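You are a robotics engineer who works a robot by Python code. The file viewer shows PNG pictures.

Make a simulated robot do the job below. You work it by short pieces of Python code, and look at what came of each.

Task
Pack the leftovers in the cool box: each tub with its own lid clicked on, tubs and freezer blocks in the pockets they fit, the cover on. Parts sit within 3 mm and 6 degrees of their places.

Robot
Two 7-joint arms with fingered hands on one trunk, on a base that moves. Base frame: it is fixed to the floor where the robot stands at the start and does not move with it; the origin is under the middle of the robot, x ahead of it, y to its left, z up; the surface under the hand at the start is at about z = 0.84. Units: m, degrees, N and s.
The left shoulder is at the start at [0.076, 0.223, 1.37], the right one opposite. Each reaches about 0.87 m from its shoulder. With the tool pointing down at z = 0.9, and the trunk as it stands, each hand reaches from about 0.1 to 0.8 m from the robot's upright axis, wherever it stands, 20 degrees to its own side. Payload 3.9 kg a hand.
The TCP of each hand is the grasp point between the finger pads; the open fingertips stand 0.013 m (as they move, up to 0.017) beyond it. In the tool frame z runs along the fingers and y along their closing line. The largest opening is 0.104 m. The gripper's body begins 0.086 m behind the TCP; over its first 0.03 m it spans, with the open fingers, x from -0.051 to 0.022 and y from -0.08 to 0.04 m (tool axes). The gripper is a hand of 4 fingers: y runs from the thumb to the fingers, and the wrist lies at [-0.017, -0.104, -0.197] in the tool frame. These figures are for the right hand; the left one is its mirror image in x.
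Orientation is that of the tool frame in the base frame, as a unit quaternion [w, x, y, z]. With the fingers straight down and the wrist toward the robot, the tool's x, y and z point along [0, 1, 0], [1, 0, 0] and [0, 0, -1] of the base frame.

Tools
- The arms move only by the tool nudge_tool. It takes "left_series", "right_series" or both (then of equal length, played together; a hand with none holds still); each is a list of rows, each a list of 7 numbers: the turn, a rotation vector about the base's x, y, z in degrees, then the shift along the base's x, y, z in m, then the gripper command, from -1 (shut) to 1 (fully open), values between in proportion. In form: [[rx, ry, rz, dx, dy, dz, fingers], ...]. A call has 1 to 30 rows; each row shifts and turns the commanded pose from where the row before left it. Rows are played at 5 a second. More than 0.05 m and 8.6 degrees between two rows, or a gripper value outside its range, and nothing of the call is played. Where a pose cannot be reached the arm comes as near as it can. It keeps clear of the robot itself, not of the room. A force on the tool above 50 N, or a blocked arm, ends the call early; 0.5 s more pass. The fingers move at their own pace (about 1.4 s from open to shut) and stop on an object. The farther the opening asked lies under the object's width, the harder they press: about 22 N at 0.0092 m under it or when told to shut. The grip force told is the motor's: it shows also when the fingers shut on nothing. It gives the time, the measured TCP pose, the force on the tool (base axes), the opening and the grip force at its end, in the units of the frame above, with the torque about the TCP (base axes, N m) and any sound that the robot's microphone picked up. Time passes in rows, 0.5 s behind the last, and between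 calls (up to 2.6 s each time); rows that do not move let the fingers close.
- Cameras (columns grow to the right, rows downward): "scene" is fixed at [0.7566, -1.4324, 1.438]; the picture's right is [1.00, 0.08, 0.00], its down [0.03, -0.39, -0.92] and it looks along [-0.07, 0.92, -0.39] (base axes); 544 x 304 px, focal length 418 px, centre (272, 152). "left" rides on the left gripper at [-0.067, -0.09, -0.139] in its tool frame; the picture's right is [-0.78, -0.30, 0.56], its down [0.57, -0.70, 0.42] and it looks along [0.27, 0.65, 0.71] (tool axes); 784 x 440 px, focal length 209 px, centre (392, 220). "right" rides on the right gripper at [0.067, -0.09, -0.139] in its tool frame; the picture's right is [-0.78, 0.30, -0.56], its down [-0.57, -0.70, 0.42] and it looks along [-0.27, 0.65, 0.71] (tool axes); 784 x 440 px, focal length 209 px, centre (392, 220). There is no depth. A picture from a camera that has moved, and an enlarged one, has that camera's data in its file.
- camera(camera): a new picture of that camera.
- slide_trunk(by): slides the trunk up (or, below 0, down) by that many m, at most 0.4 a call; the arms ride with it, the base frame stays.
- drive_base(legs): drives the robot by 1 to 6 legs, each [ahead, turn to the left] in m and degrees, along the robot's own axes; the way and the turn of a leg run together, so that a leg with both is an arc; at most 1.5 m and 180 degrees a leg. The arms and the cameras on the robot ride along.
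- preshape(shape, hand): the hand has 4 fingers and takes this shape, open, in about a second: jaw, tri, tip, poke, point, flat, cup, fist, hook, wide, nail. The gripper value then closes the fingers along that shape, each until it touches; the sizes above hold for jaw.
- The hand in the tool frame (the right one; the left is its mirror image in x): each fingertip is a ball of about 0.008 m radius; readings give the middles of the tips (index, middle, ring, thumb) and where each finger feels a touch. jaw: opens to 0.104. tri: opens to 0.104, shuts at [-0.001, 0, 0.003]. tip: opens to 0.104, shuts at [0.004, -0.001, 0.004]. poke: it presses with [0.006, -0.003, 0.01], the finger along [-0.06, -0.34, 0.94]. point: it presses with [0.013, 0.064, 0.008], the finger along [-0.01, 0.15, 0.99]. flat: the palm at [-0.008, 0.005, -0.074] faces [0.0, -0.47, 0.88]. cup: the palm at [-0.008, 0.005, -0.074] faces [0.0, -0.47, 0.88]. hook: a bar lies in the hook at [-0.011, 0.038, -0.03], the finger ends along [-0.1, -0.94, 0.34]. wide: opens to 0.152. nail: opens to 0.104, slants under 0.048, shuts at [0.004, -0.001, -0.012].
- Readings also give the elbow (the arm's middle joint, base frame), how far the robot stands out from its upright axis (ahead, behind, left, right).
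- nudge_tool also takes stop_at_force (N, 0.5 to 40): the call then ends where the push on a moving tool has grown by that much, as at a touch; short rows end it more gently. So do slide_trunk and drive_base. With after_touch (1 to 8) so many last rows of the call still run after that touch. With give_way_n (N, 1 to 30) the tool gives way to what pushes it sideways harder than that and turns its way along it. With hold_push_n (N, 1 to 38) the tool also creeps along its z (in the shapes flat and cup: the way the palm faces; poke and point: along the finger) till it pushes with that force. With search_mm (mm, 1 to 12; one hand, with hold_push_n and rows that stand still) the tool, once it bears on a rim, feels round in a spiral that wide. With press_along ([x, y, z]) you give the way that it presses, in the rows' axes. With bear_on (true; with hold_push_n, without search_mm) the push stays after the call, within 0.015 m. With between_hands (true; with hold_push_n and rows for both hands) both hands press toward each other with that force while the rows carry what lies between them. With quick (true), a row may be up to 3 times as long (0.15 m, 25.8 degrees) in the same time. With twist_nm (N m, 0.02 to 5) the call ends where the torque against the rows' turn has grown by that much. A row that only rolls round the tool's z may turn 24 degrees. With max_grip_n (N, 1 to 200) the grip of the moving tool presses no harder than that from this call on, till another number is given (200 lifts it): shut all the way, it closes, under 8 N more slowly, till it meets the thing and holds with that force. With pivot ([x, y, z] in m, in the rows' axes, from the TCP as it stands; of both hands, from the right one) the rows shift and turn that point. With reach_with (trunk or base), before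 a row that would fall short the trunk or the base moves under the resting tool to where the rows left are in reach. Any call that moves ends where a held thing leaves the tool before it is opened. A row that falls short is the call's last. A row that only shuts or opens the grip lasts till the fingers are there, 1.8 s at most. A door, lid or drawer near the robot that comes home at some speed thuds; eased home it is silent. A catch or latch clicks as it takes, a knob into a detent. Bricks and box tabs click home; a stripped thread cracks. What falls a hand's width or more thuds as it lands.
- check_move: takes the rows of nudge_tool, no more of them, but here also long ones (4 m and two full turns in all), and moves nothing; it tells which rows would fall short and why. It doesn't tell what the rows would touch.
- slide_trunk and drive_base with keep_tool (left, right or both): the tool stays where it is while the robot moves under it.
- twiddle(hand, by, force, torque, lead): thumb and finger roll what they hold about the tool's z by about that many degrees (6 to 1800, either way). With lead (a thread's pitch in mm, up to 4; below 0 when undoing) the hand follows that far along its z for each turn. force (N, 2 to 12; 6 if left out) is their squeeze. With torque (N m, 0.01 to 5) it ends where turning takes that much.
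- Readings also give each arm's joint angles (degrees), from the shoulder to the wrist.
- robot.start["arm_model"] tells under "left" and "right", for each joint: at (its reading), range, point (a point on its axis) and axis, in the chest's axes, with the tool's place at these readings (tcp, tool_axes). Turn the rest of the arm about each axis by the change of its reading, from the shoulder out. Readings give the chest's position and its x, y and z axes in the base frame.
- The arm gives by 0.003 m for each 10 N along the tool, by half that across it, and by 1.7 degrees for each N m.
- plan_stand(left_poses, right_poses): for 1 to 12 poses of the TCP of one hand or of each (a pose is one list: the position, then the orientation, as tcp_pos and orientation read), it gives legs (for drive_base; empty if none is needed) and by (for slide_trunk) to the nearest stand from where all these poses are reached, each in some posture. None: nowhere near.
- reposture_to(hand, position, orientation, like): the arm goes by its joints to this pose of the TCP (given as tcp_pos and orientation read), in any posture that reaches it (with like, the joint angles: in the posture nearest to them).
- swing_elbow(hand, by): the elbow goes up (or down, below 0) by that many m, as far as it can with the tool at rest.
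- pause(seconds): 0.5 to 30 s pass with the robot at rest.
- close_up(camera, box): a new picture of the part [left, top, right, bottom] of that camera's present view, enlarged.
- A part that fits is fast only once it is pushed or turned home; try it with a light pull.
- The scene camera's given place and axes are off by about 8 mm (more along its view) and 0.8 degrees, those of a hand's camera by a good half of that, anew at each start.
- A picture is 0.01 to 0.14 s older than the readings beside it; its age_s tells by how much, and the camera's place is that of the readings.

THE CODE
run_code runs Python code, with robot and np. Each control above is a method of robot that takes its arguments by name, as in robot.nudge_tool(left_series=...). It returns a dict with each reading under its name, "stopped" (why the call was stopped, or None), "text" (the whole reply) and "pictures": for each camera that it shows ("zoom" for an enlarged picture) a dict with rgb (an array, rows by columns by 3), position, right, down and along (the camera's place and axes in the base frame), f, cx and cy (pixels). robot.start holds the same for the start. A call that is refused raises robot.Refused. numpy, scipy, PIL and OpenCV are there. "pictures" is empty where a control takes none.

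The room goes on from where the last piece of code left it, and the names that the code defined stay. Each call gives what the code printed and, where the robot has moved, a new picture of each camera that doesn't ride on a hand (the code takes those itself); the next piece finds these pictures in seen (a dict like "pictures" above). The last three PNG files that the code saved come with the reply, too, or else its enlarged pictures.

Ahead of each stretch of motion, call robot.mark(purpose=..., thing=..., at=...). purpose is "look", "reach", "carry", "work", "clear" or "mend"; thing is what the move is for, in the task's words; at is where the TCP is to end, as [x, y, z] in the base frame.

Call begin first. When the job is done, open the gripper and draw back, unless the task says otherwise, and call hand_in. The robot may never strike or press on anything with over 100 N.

Request:
begin()

```text
The code runs in /workdir/runs/start0.
time: 0.0
left_tcp_pos: [0.4318, 0.076, 1.1654]
left_orientation: [0.0, 0.707, 0.707, 0.0]
left_force: [0.0, -0.2, 0.6]
left_wrist_torque: [-0.03, -0.02, 0.02]
left_opening: 0.1037
left_finger_force: 0.1
left_shape: jaw
left_fingertips: [[-0.0115, 0.0586, 0.0029], [0.0108, 0.0598, 0.0036], [0.0347, 0.0598, 0.0], [-0.0005, -0.0601, 0.0011]]
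left_joint angles: [18.4, 18.2, -40.2, 139.7, -1.4, -115.2, 47.7]
left_elbow: [0.1904, 0.2892, 1.1126]
right_tcp_pos: [0.4988, -0.2496, 1.0744]
right_orientation: [0.0, 0.707, 0.707, 0.0]
right_force: [0.5, 0.0, 0.1]
right_wrist_torque: [0.03, 0.01, 0.0]
right_opening: 0.1035
right_finger_force: 0.0
right_shape: jaw
right_fingertips: [[0.0112, 0.0591, 0.0035], [-0.0116, 0.0594, 0.0035], [-0.0354, 0.0589, -0.0004], [-0.0002, -0.0604, 0.0015]]
right_joint angles: [-0.3, 20.7, -9.7, 129.2, 10.1, -88.4, 20.2]
right_elbow: [0.0995, -0.3189, 1.0935]
trunk travel left (down, up): [-0.822, 0.118]
robot x, y, heading: [-0.0003, -0.005, 0.2]
stands out: [0.576, 0.235, 0.365, 0.386]
chest position: [0.0005, 0.0004, 1.3686]
chest axes: [[1.0, 0.0, -0.0001], [0.0, 1.0, 0.0], [0.0001, 0.0, 1.0]]
at 0 s; pictures: scene
```

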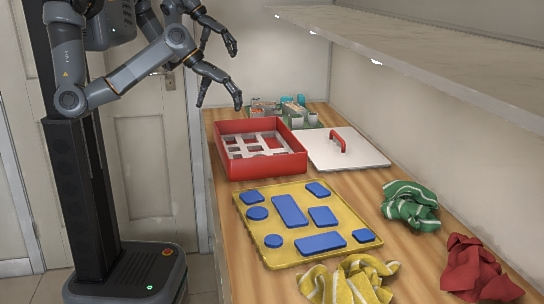

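```python
from PIL import Image
import json
print({k:(v if k not in('pictures','text') else None) for k,v in robot.start.items()})
def save(p,name,scale=1):
    im=Image.fromarray(np.asarray(p['rgb']).astype(np.uint8))
    if scale!=1: im=im.resize((int(im.width*scale),int(im.height*scale)),Image.LANCZOS)
    im.save(name)
def meta(p): return {k:(np.round(v,4).tolist() if k!='rgb' else np.shape(v)) for k,v in p.items()}
L0=robot.camera(camera='left')['pictures']['left']; R0=robot.camera(camera='right')['pictures']['right']
print(meta(L0),meta(R0))
save(L0,'l0.png',2);save(R0,'r0.png',2)
z=robot.close_up(camera='scene',box=[200,80,400,190])['pictures']['zoom'];print(meta(z));save(z,'z0.png')
```

```text
{'stopped': None, 'text': None, 'time': 0.0, 'left_tcp_pos': [0.4318, 0.076, 1.1654], 'left_orientation': [0.0, 0.707, 0.707, 0.0], 'left_force': [0.0, -0.2, 0.6], 'left_wrist_torque': [-0.03, -0.02, 0.02], 'left_opening': 0.1037, 'left_finger_force': 0.1, 'left_shape': 'jaw', 'left_fingertips': [[-0.0115, 0.0586, 0.0029], [0.0108, 0.0598, 0.0036], [0.0347, 0.0598, 0.0], [-0.0005, -0.0601, 0.0011]], 'left_joint angles': [18.4, 18.2, -40.2, 139.7, -1.4, -115.2, 47.7], 'left_elbow': [0.1904, 0.2892, 1.1126], 'right_tcp_pos': [0.4988, -0.2496, 1.0744], 'right_orientation': [0.0, 0.707, 0.707, 0.0], 'right_force': [0.5, 0.0, 0.1], 'right_wrist_torque': [0.03, 0.01, 0.0], 'right_opening': 0.1035, 'right_finger_force': 0.0, 'right_shape': 'jaw', 'right_fingertips': [[0.0112, 0.0591, 0.0035], [-0.0116, 0.0594, 0.0035], [-0.0354, 0.0589, -0.0004], [-0.0002, -0.0604, 0.0015]], 'right_joint angles': [-0.3, 20.7, -9.7, 129.2, 10.1, -88.4, 20.2], 'right_elbow': [0.0995, -0.3189, 1.0935], 'trunk travel left (down, up)': [-0.822, 0.118], 'robot x, y, heading': [-0.0003, -0.005, 0.2], 'stands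 out': [0.576, 0.235, 0.365, 0.386], 'chest position': [0.0005, 0.0004, 1.3686], 'chest axes': [[1.0, 0.0, -0.0001], [0.0, 1.0, 0.0], [0.0001, 0.0, 1.0]], 'pictures': None, 'arm_model': {'left': {'at': [18.38, 18.17, -40.19, 139.69, -1.35, -115.17, 47.68], 'range': [[-66.0, 170.0], [-23.0, 147.0], [-147.0, 147.0], [2.0, 144.0], [-164.0, 164.0], [-115.0, 115.0], [-172.0, 172.0]], 'point': [[0.0698, 0.1536, 0.0001], [0.0763, 0.2228, 0.0011], [0.1037, 0.2485, -0.0771], [0.1892, 0.2882, -0.2587], [0.237, 0.2054, -0.1984], [0.3268, 0.0918, -0.0072], [0.3599, 0.0918, -0.0511]], 'axis': [[0.0, -0.9554, -0.2955], [0.949, -0.0932, 0.3013], [-0.3154, -0.2967, 0.9014], [-0.6083, -0.6659, -0.4319], [-0.2308, 0.6691, -0.7065], [-0.5901, -0.6735, -0.4451], [-0.602, -0.0002, 0.7985]], 'slides': [False, False, False, False, False, False, False], 'tcp': [0.4313, 0.075, -0.2037], 'tool_axes': [[-0.0003, 1.0, 0.0], [1.0, 0.0003, 0.0002], [0.0002, 0.0, -1.0]]}, 'right': {'at': [-0.28, 20.68, -9.75, 129.2, 10.09, -88.35, 20.21], 'range': [[-66.0, 170.0], [-23.0, 147.0], [-147.0, 147.0], [2.0, 144.0], [-164.0, 164.0], [-115.0, 115.0], [-172.0, 172.0]], 'point': [[0.0698, -0.1535, 0.0001], [0.0697, -0.223, 0.0001], [0.0693, -0.2536, -0.0811], [0.0977, -0.3204, -0.2724], [0.1998, -0.288, -0.2361], [0.3944, -0.2659, -0.0978], [0.4275, -0.2659, -0.1418]], 'axis': [[0.0, -0.9553, 0.2956], [-1.0, 0.0015, 0.0046], [-0.0048, -0.3531, -0.9356], [0.1696, -0.9223, 0.3473], [0.7667, 0.3449, 0.5415], [0.2755, -0.9386, 0.2077], [0.6017, -0.0002, -0.7987]], 'slides': [False, False, False, False, False, False, False], 'tcp': [0.4988, -0.2491, -0.2944], 'tool_axes': [[0.0004, 1.0, 0.0001], [1.0, -0.0004, -0.0001], [-0.0001, 0.0001, -1.0]]}}}
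{'position': [0.3427, 0.0083, 1.3044], 'right': [-0.2973, -0.7746, -0.5582], 'down': [-0.7017, 0.5737, -0.4224], 'along': [0.6475, 0.2661, -0.7141], 'f': 209.1, 'cx': 392.0, 'cy': 220.0, 'age_s': 0.028, 'rgb': (440, 784, 3)} {'position': [0.4084, -0.1807, 1.2154], 'right': [0.2966, -0.7763, 0.5562], 'down': [-0.7012, -0.5724, -0.4251], 'along': [0.6483, -0.2639, -0.7141], 'f': 209.1, 'cx': 392.0, 'cy': 220.0, 'age_s': 0.037, 'rgb': (440, 784, 3)}
{'position': [0.7566, -1.4324, 1.438], 'right': [0.997, 0.0774, 0.0], 'down': [0.0304, -0.3919, -0.9195], 'along': [-0.0711, 0.9167, -0.3931], 'f': 1135.9, 'cx': 195.8, 'cy': 198.2, 'age_s': 0.028, 'rgb': (304, 544, 3)}
at 0 s; pictures: l0.png, r0.png, z0.png
```

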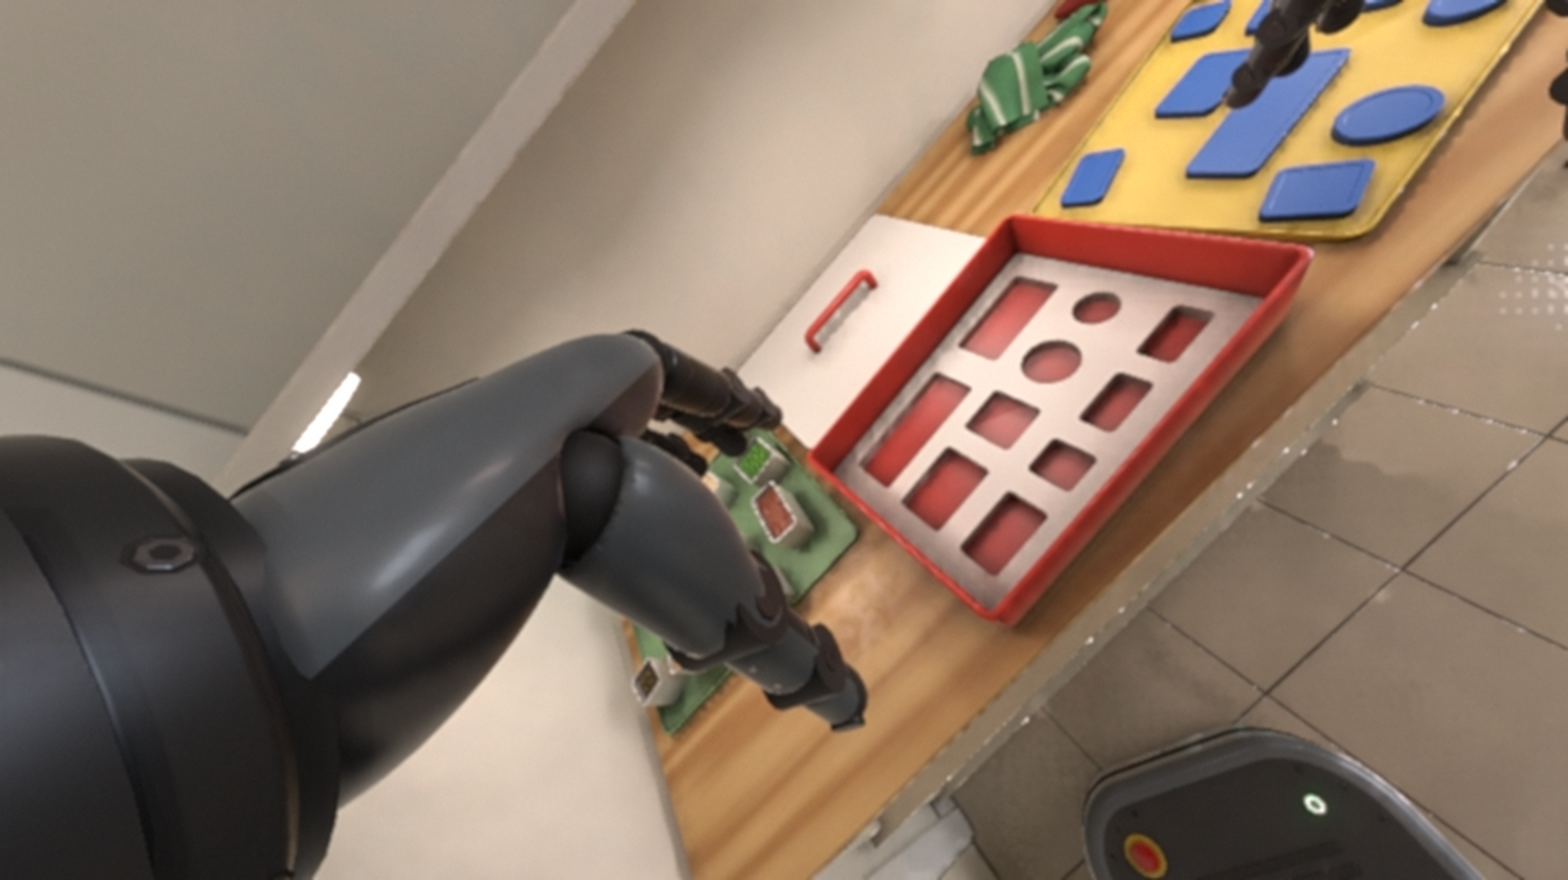

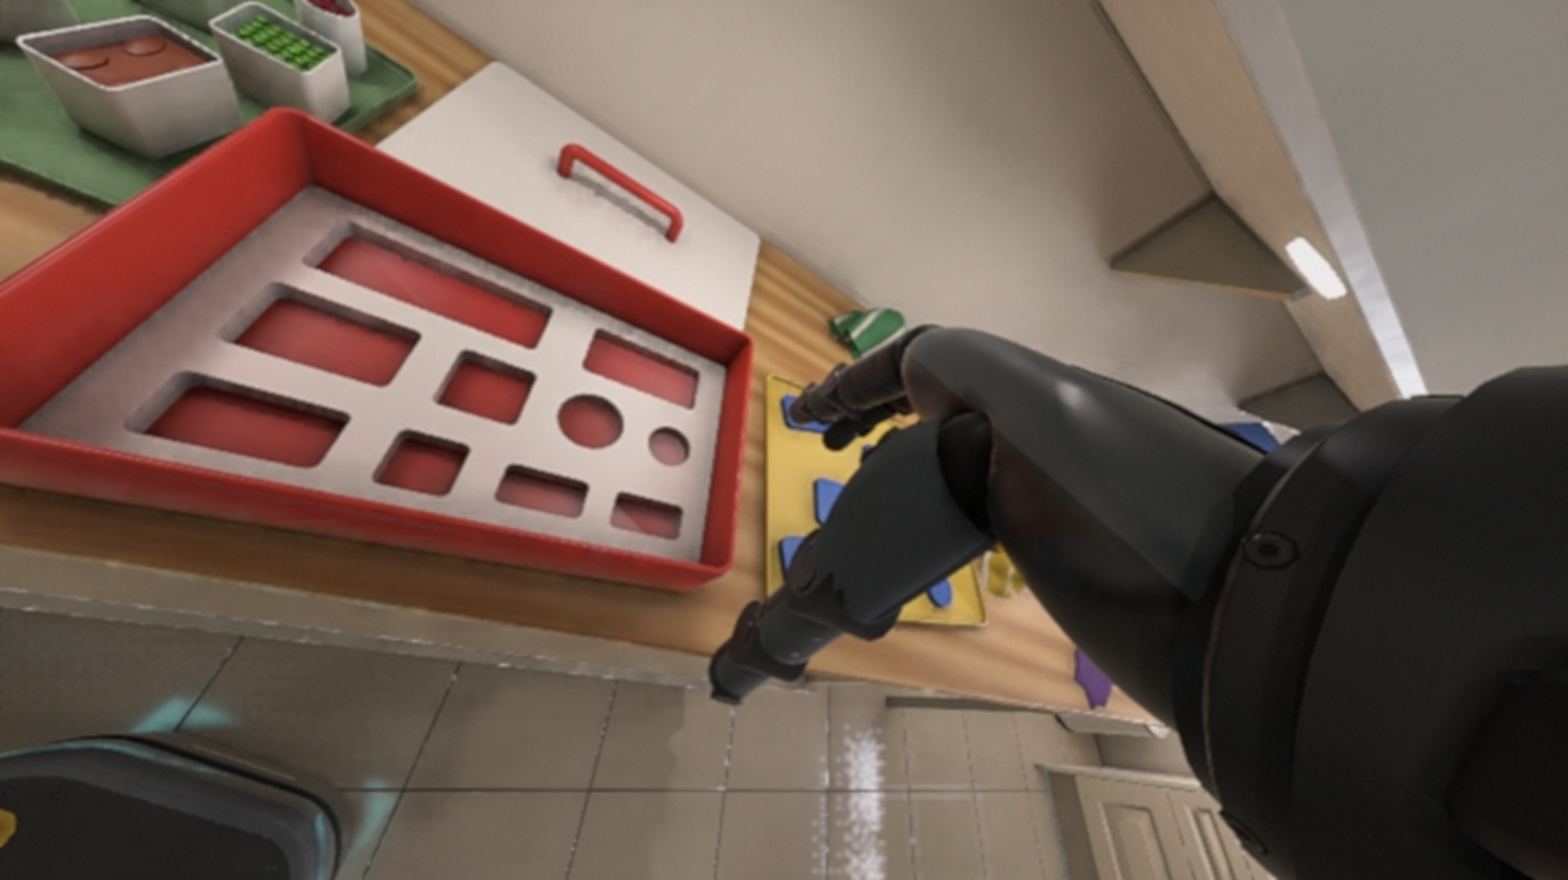

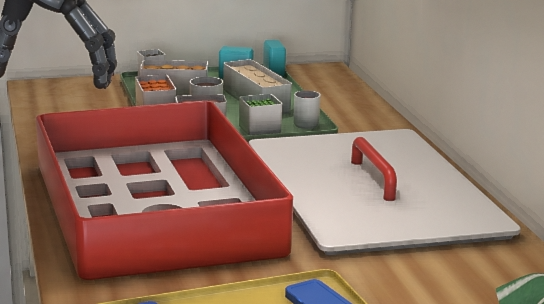

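```python
def zoom(cam,box,name=None,scale=1):
    z=robot.close_up(camera=cam,box=box)['pictures']['zoom']
    if name: save(z,name,scale)
    return z
Z1=zoom('scene',[238,85,329,136],'z1.png',3)
Z2=zoom('scene',[225,170,395,275],'z2.png',3)
Z3=zoom('scene',[205,105,315,185],'z3.png',3)
print(meta(Z1),meta(Z2),meta(Z3))
S0=robot.start['pictures']['scene'];print(meta(S0))
```

```text
{'position': [0.7566, -1.4324, 1.438], 'right': [0.997, 0.0774, 0.0], 'down': [0.0304, -0.3919, -0.9195], 'along': [-0.0711, 0.9167, -0.3931], 'f': 2489.3, 'cx': 203.5, 'cy': 399.4, 'age_s': 0.028, 'rgb': (304, 544, 3)} {'position': [0.7566, -1.4324, 1.438], 'right': [0.997, 0.0774, 0.0], 'down': [0.0304, -0.3919, -0.9195], 'along': [-0.0711, 0.9167, -0.3931], 'f': 1209.1, 'cx': 162.0, 'cy': -52.1, 'age_s': 0.028, 'rgb': (304, 544, 3)} {'position': [0.7566, -1.4324, 1.438], 'right': [0.997, 0.0774, 0.0], 'down': [0.0304, -0.3919, -0.9195], 'along': [-0.0711, 0.9167, -0.3931], 'f': 1586.9, 'cx': 317.6, 'cy': 178.6, 'age_s': 0.028, 'rgb': (304, 544, 3)}
{'position': [0.7566, -1.4324, 1.438], 'right': [0.997, 0.0774, 0.0], 'down': [0.0304, -0.3919, -0.9195], 'along': [-0.0711, 0.9167, -0.3931], 'f': 417.6, 'cx': 272.0, 'cy': 152.0, 'age_s': 0.028, 'rgb': (304, 544, 3)}
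at 0 s; pictures: z1.png, z2.png, z3.png
```

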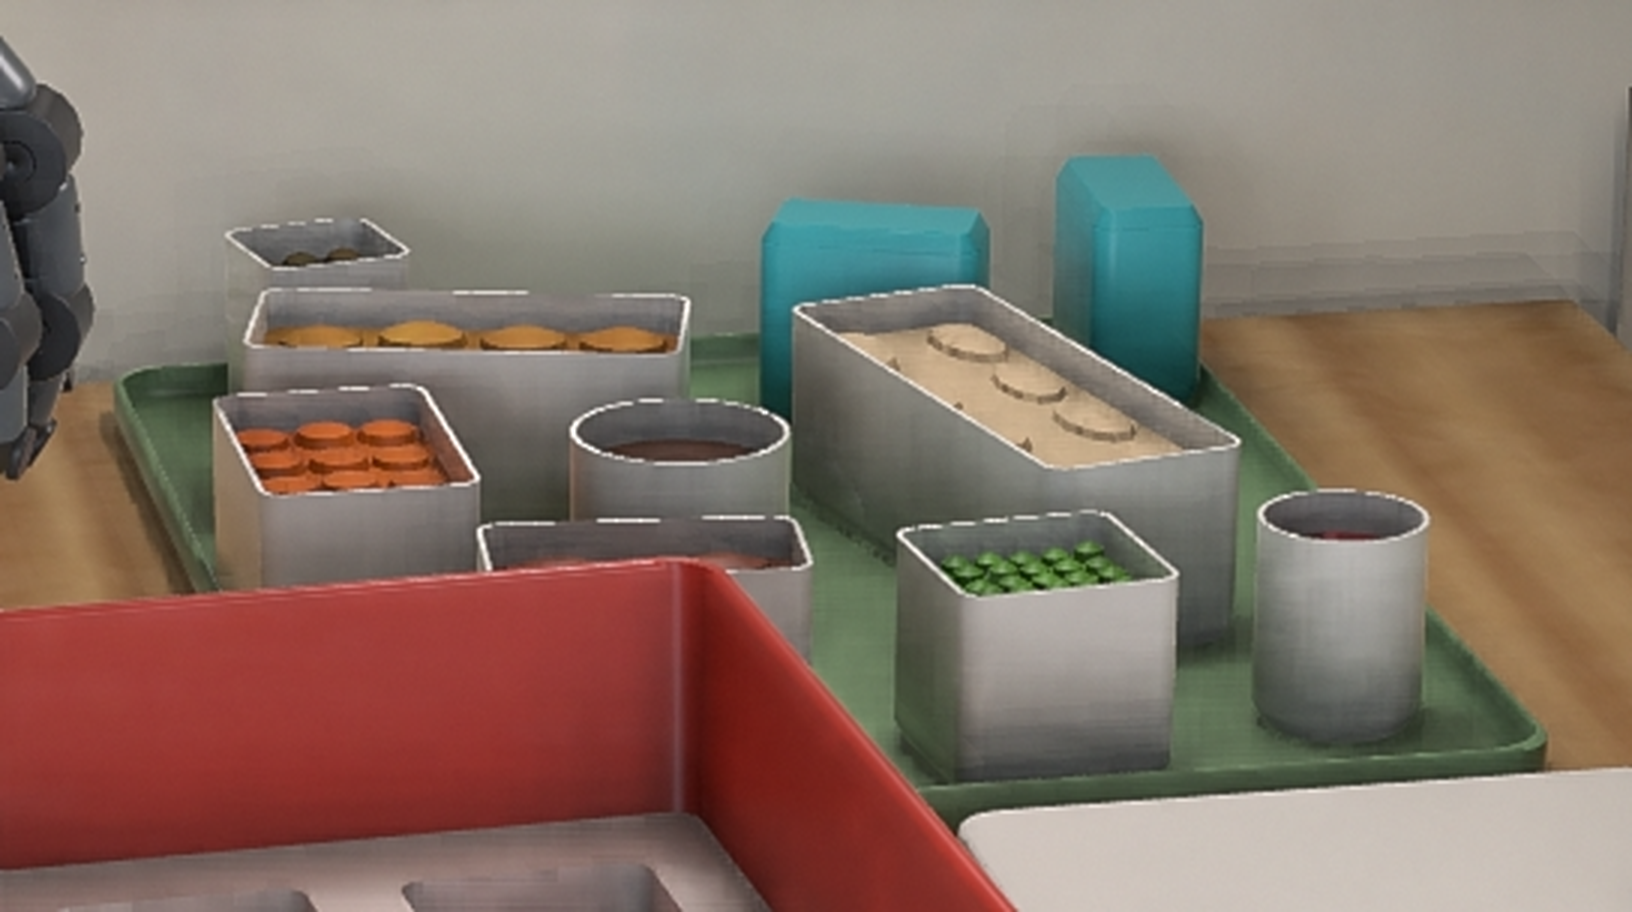

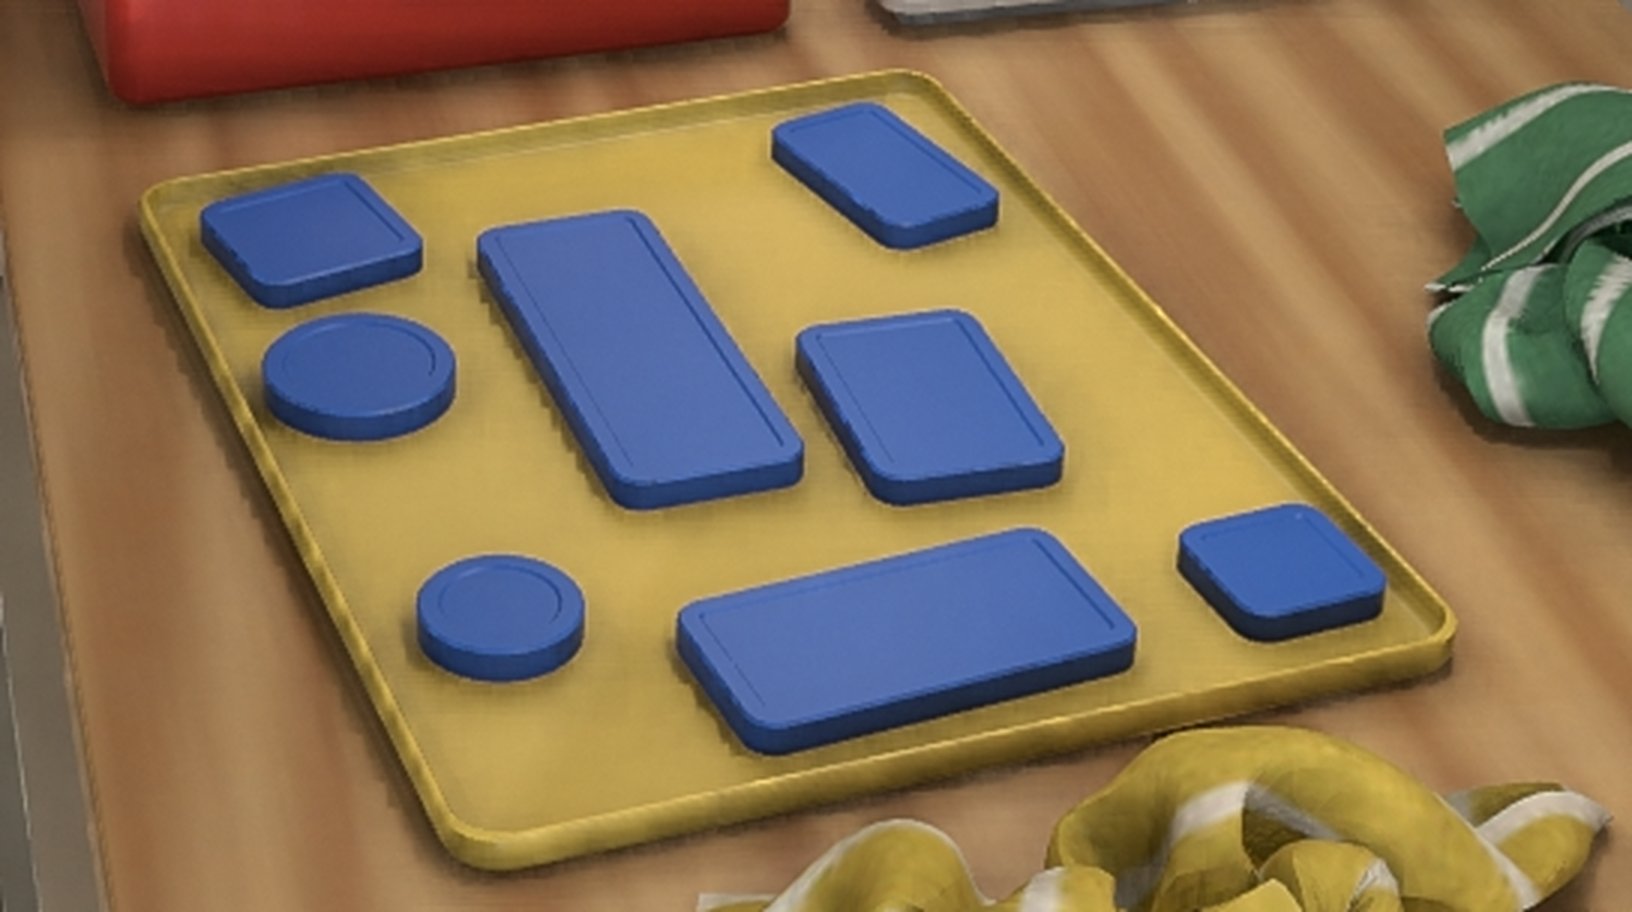

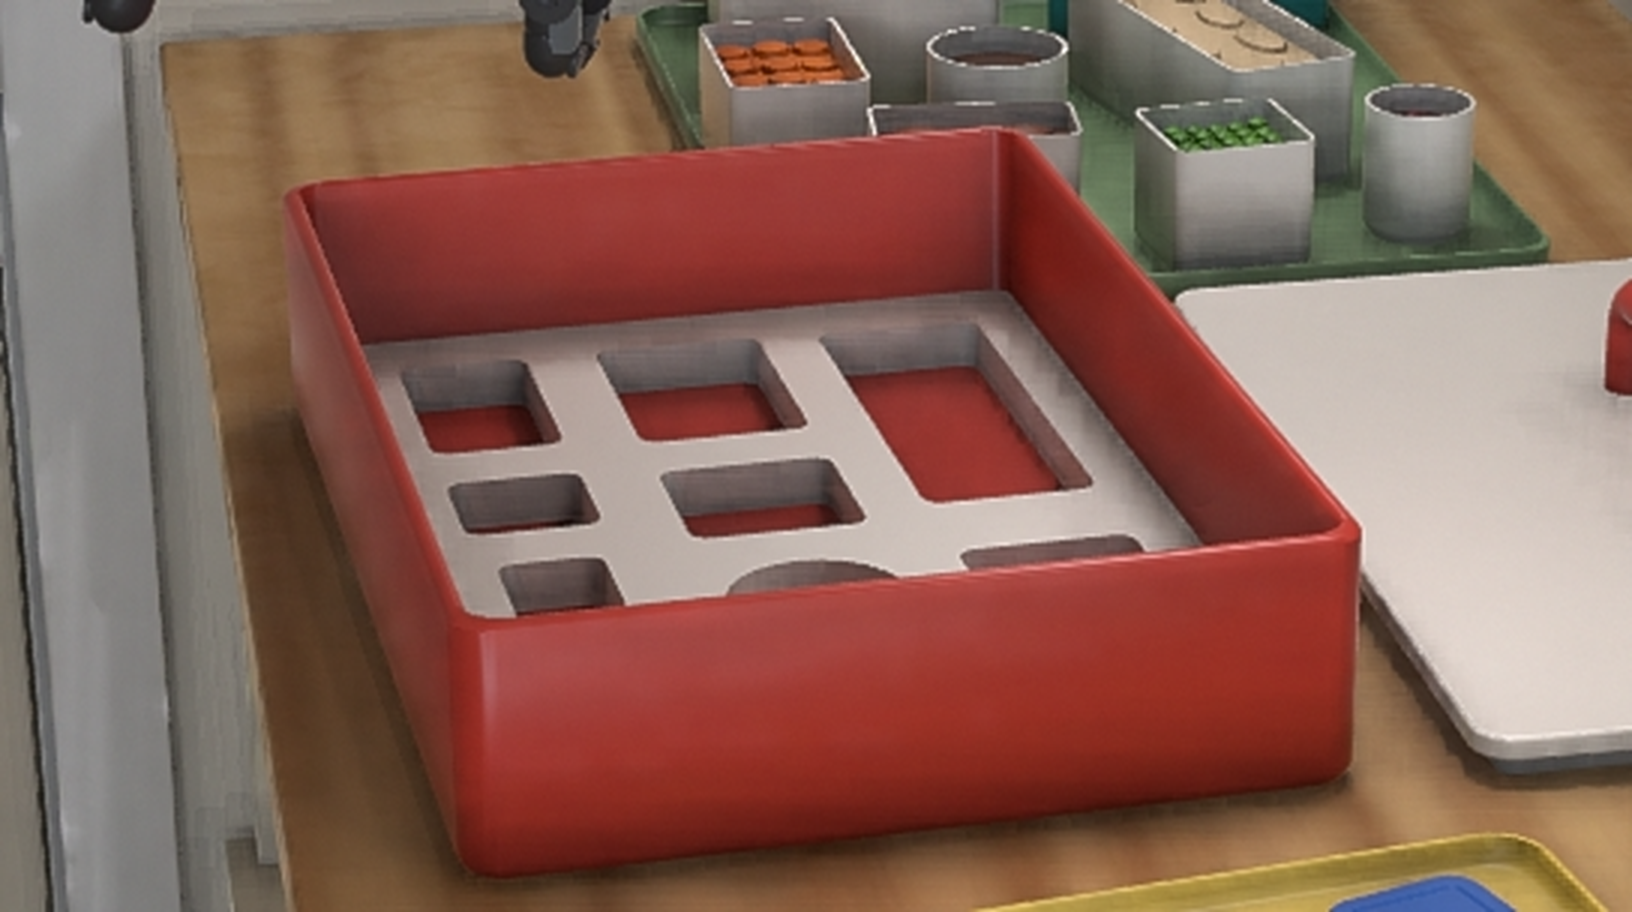

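```python
import cv2, time, pickle
from scipy.spatial.transform import Rotation as Rot
from scipy.optimize import least_squares
np.set_printoptions(precision=4,suppress=True,linewidth=170)
def mosaic(cam,box=None,k=3):
    W,H=(544,304) if cam=='scene' else (784,440)
    f0=417.6 if cam=='scene' else 209.1
    if box is None: box=[0,0,W,H]
    l,t,r,b=box
    tw,th=W/k,H/k
    nx=max(1,int(np.ceil((r-l-4)/(tw-4)-1e-9))); ny=max(1,int(np.ceil((b-t-4)/(th-4)-1e-9)))
    out=np.zeros((int((b-t)*k),int((r-l)*k),3),np.float32); wt=np.zeros(out.shape[:2],np.float32)
    F=f0*k; CX=(W/2-l)*k; CY=(H/2-t)*k
    for i in range(nx):
        for j in range(ny):
            x0=l+(r-l-tw)*(i/(nx-1) if nx>1 else .5); y0=t+(b-t-th)*(j/(ny-1) if ny>1 else .5)
            x0=min(max(x0,0),W-tw); y0=min(max(y0,0),H-th)
            z=robot.close_up(camera=cam,box=[x0,y0,x0+tw,y0+th])['pictures']['zoom']
            s=F/z['f']
            # continuous coords: pixel centre at +0.5
            M=np.array([[s,0,CX-s*z['cx']+0.5*s-0.5],[0,s,CY-s*z['cy']+0.5*s-0.5]])
            im=np.asarray(z['rgb']).astype(np.float32)
            w=np.zeros(im.shape[:2],np.float32); w[1:-1,1:-1]=1
            w=cv2.distanceTransform(w.astype(np.uint8),cv2.DIST_L1,3)+1e-3
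            ww=cv2.warpAffine(w,M,(out.shape[1],out.shape[0]))
            out+=cv2.warpAffine(im,M,(out.shape[1],out.shape[0]),flags=cv2.INTER_CUBIC,borderMode=cv2.BORDER_REPLICATE)*ww[...,None]; wt+=ww
    out=np.clip(out/np.maximum(wt,1e-6)[...,None],0,255).astype(np.uint8)
    p={kk:np.array(z[kk],float) for kk in('position','right','down','along')}
    p.update(rgb=out,f=F,cx=CX,cy=CY,cam=cam)
    return p
t0=time.time()
MR0=mosaic('right',[0,0,522,330],4)
ML0=mosaic('left',[290,0,784,380],4)
MS0=mosaic('scene',[190,0,410,290],6)
print(time.time()-t0)
save(MR0,'a.png');save(ML0,'b.png');save(MS0,'c.png')
```

```text
31.60393476486206
at 0 s; pictures: b.png, c.png
```

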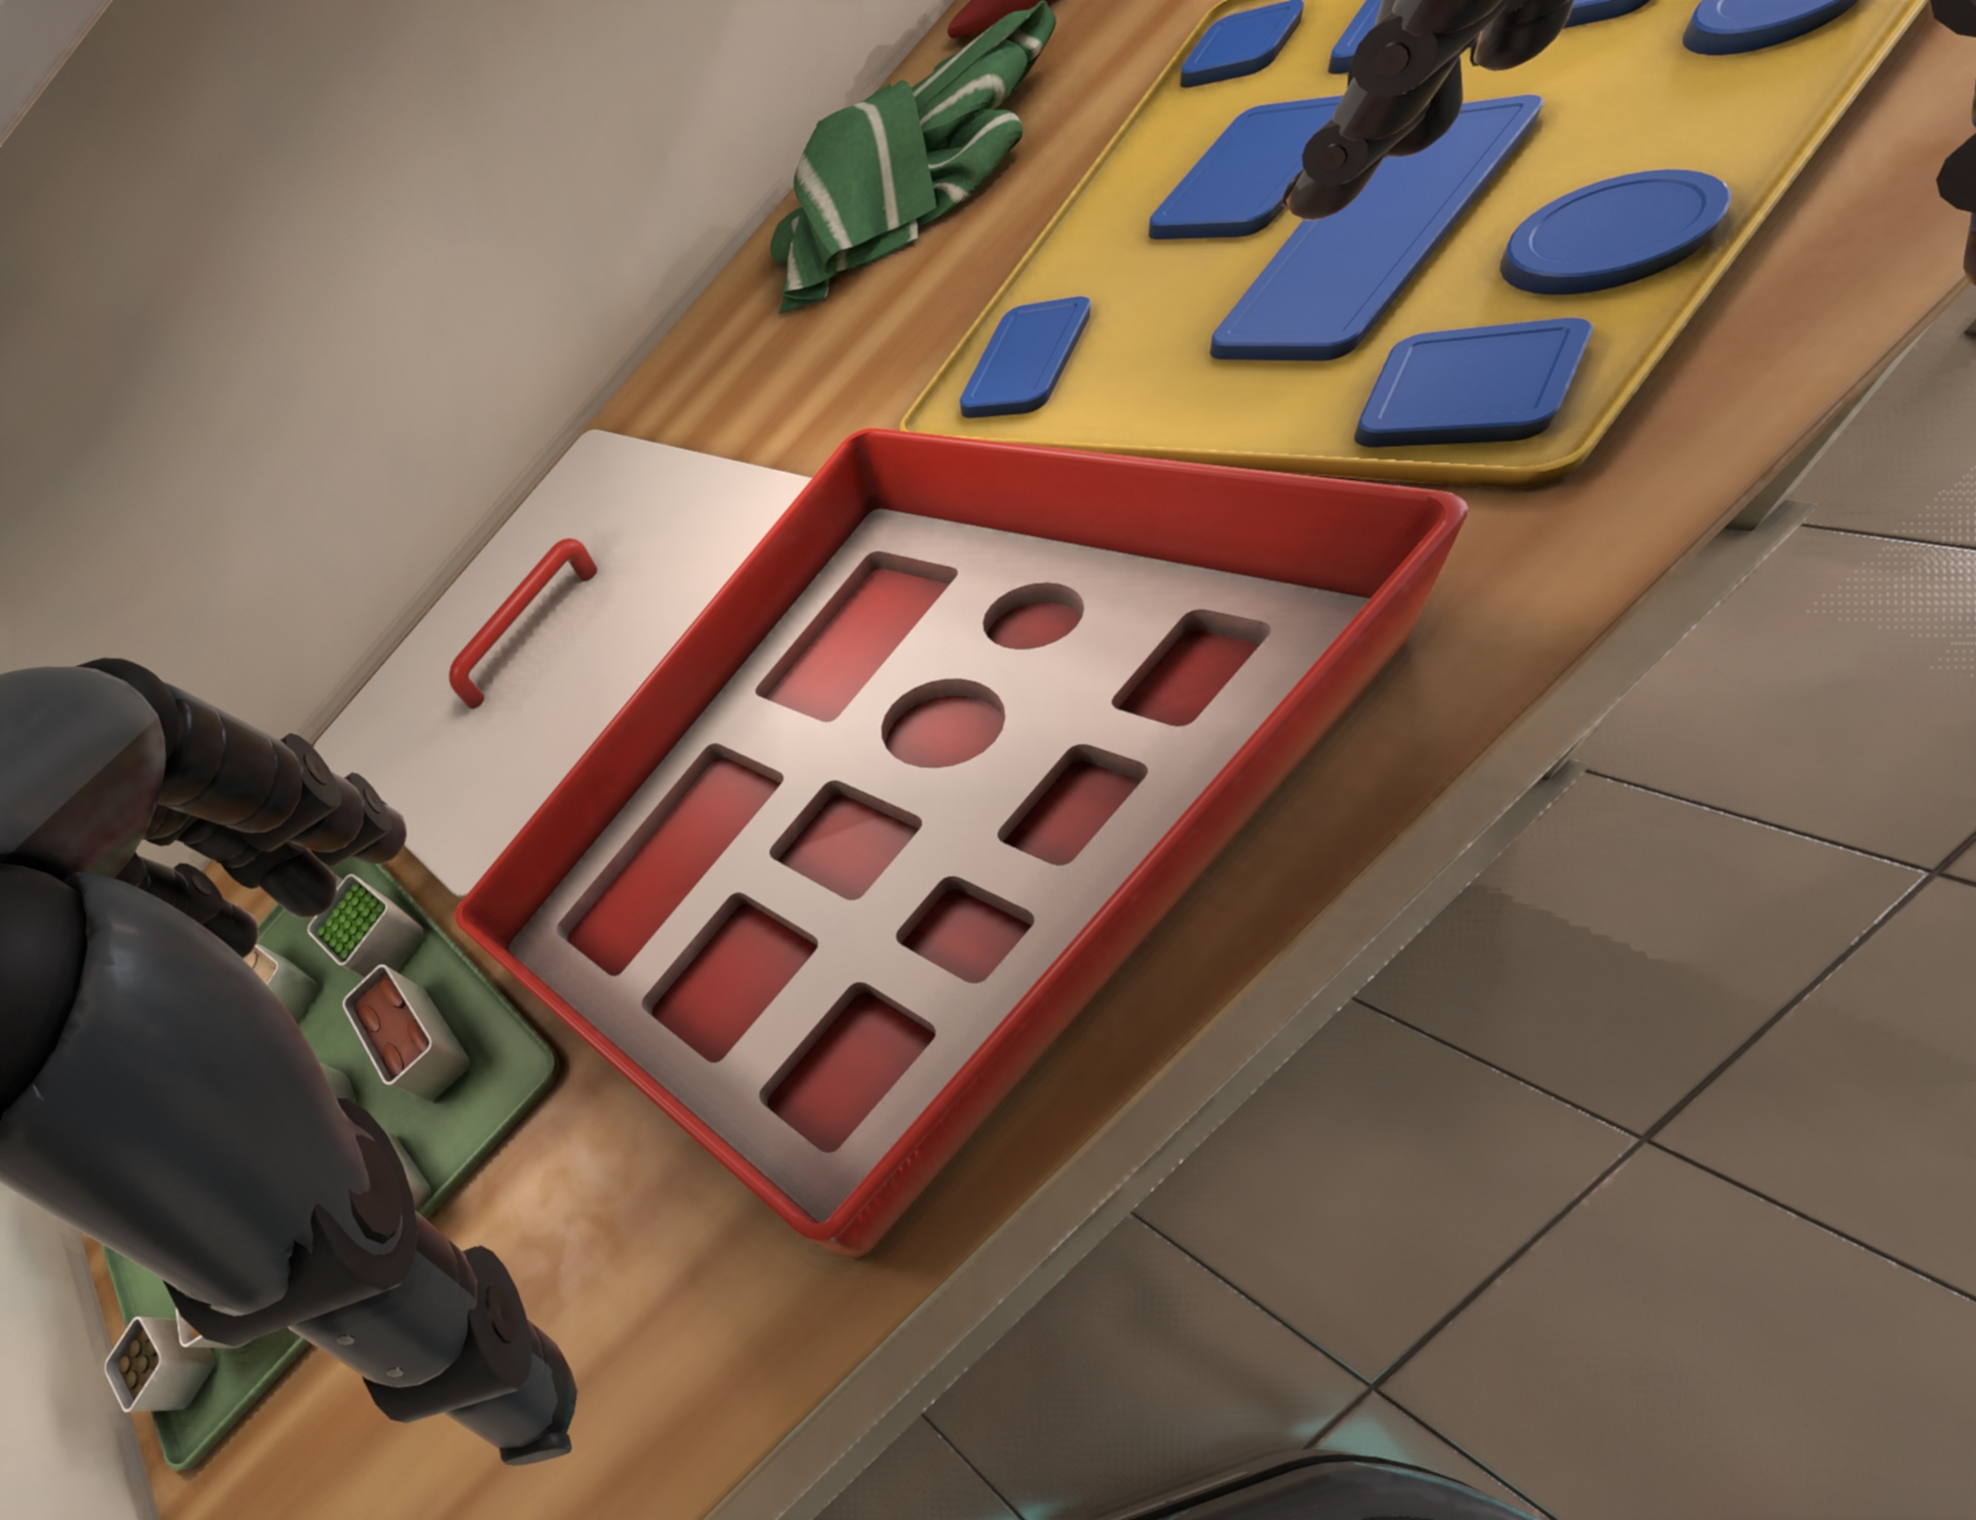

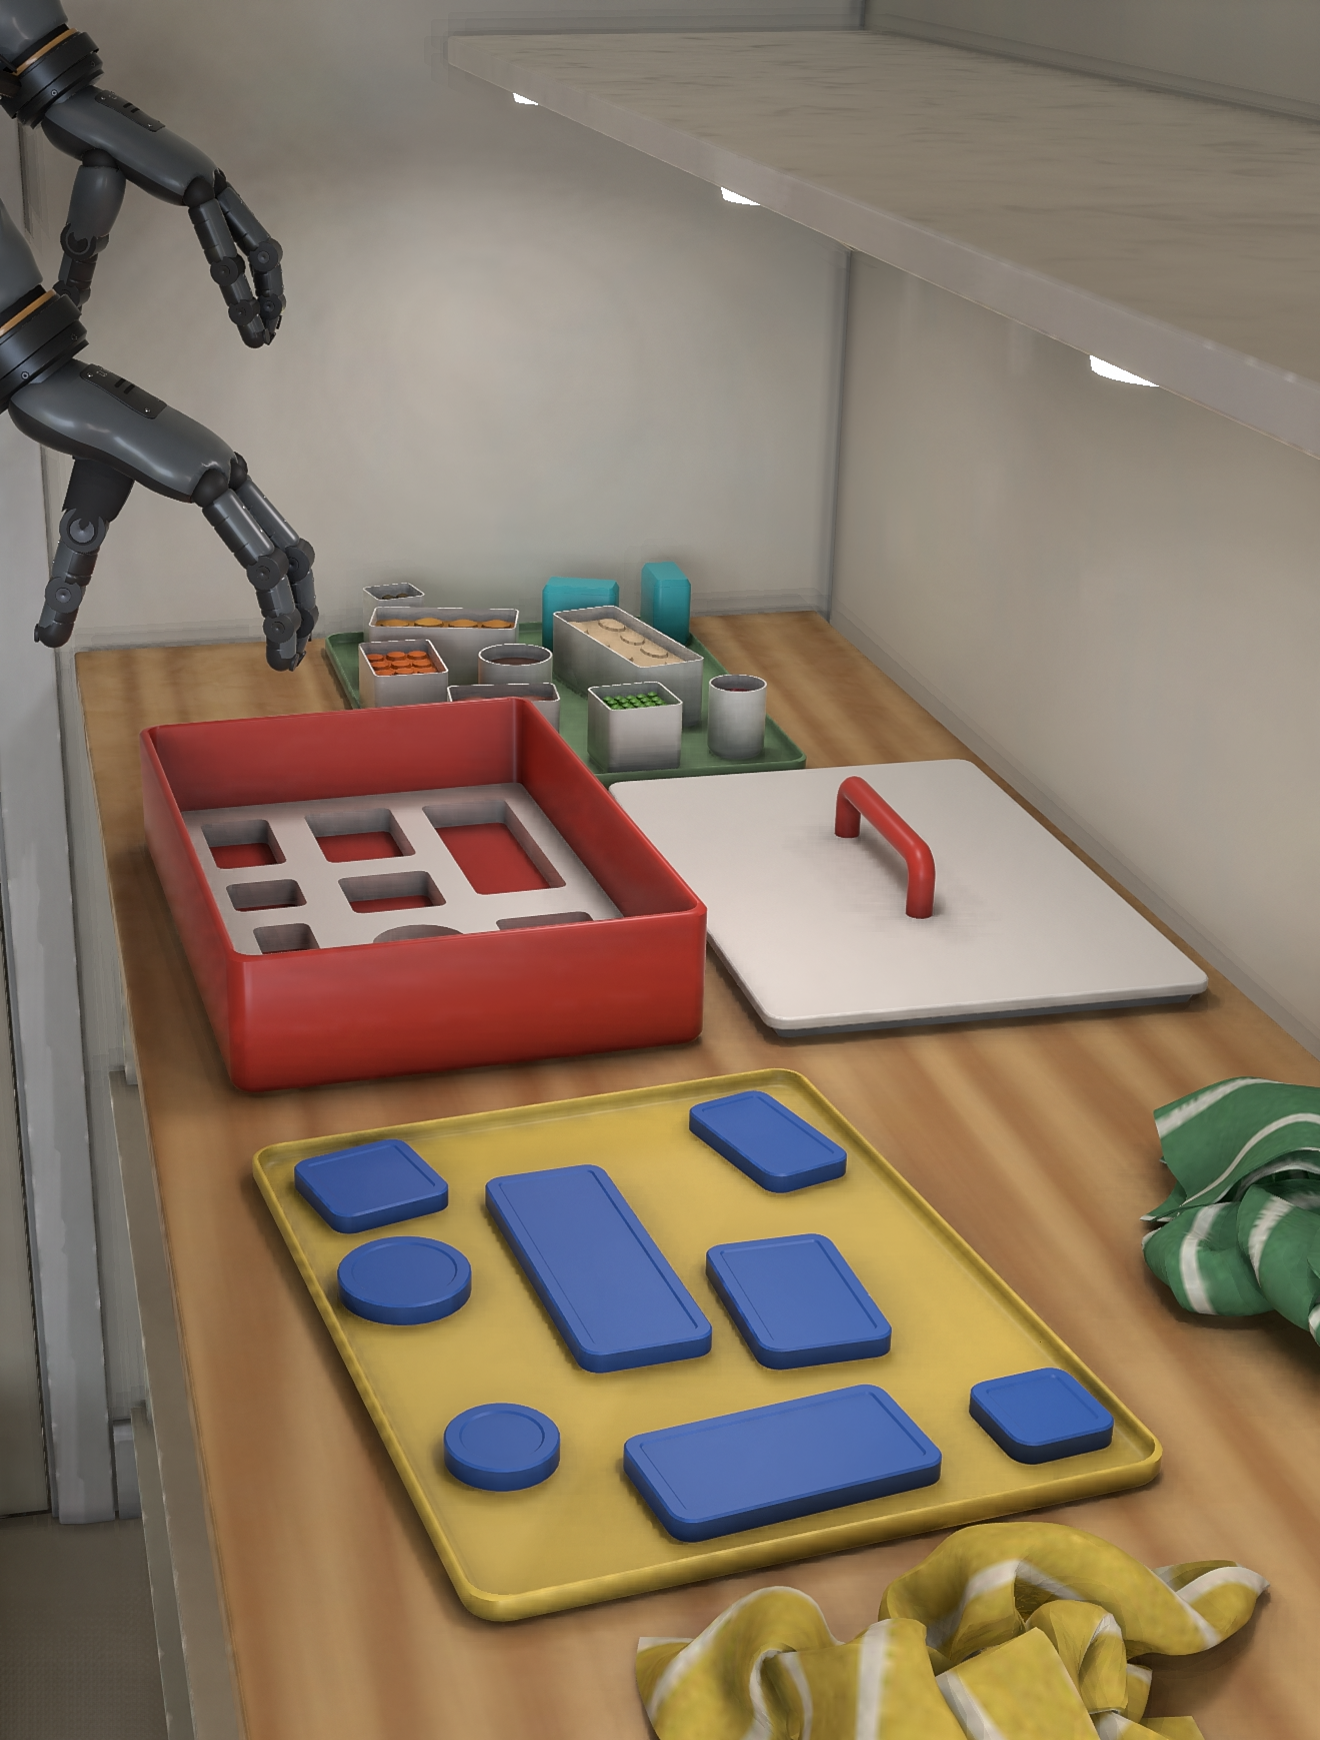

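```python
def Rm(p):
    M=np.stack([p['right'],p['down'],p['along']],1).astype(float)
    u,s,vt=np.linalg.svd(M); return u@vt
def proj(p,X):
    X=np.asarray(X,float); c=(X-np.asarray(p['position']))@Rm(p)
    return np.stack([p['cx']+p['f']*c[...,0]/c[...,2],p['cy']+p['f']*c[...,1]/c[...,2]],-1)
def ray(p,uv):
    uv=np.asarray(uv,float)
    d=np.stack([(uv[...,0]-p['cx'])/p['f'],(uv[...,1]-p['cy'])/p['f'],np.ones(uv.shape[:-1])],-1)@Rm(p).T
    return d/np.linalg.norm(d,axis=-1,keepdims=True)
def hit(p,uv,z):
    d=ray(p,uv); o=np.asarray(p['position']); return o+d*((z-o[2])/d[...,2])[...,None]
def tri(obs):
    A=np.zeros((3,3));b=np.zeros(3)
    for p,uv in obs:
        d=ray(p,uv);M=np.eye(3)-np.outer(d,d);A+=M;b+=M@np.asarray(p['position'])
    X=np.linalg.solve(A,b); return X,[np.round(proj(p,X)-uv,1) for p,uv in obs]
def ortho(p,z,xr,yr,res=0.0005,grid=0.05):
    # picture: up = +x, left = +y
    xs=np.arange(xr[1],xr[0],-res); ys=np.arange(yr[1],yr[0],-res)
    X=np.stack(list(np.meshgrid(xs,ys,indexing='ij'))+[np.full((len(xs),len(ys)),z)],-1)
    uv=(proj(p,X)-0.5).astype(np.float32)
    im=cv2.remap(np.asarray(p['rgb']).astype(np.uint8),uv[...,0],uv[...,1],cv2.INTER_CUBIC)
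    if grid:
        for x in np.arange(np.ceil(xr[0]/grid)*grid,xr[1],grid):
            r=int(round((xr[1]-x)/res)); im[r:r+1,::4]=(0,255,255); cv2.putText(im,'%.2f'%x,(0,r),0,0.45,(255,255,255),1)
        for y in np.arange(np.ceil(yr[0]/grid)*grid,yr[1],grid):
            c=int(round((yr[1]-y)/res)); im[::4,c:c+1]=(0,255,255); cv2.putText(im,'%.2f'%y,(c,12),0,0.45,(255,255,255),1)
    return im
def sv(im,name): 
    if max(im.shape[:2])>1990:
        s=1990/max(im.shape[:2]); im=cv2.resize(im,None,fx=s,fy=s,interpolation=cv2.INTER_AREA)
    Image.fromarray(im).save(name)
sv(MR0['rgb'][:,:1990],'a.png')
sv(np.vstack([ortho(p,0.865,(0.38,0.78),(-0.25,0.3),0.0007) for p in (MR0,ML0,MS0)]),'b.png')
```

```text
at 0 s; pictures: a.png, b.png
```

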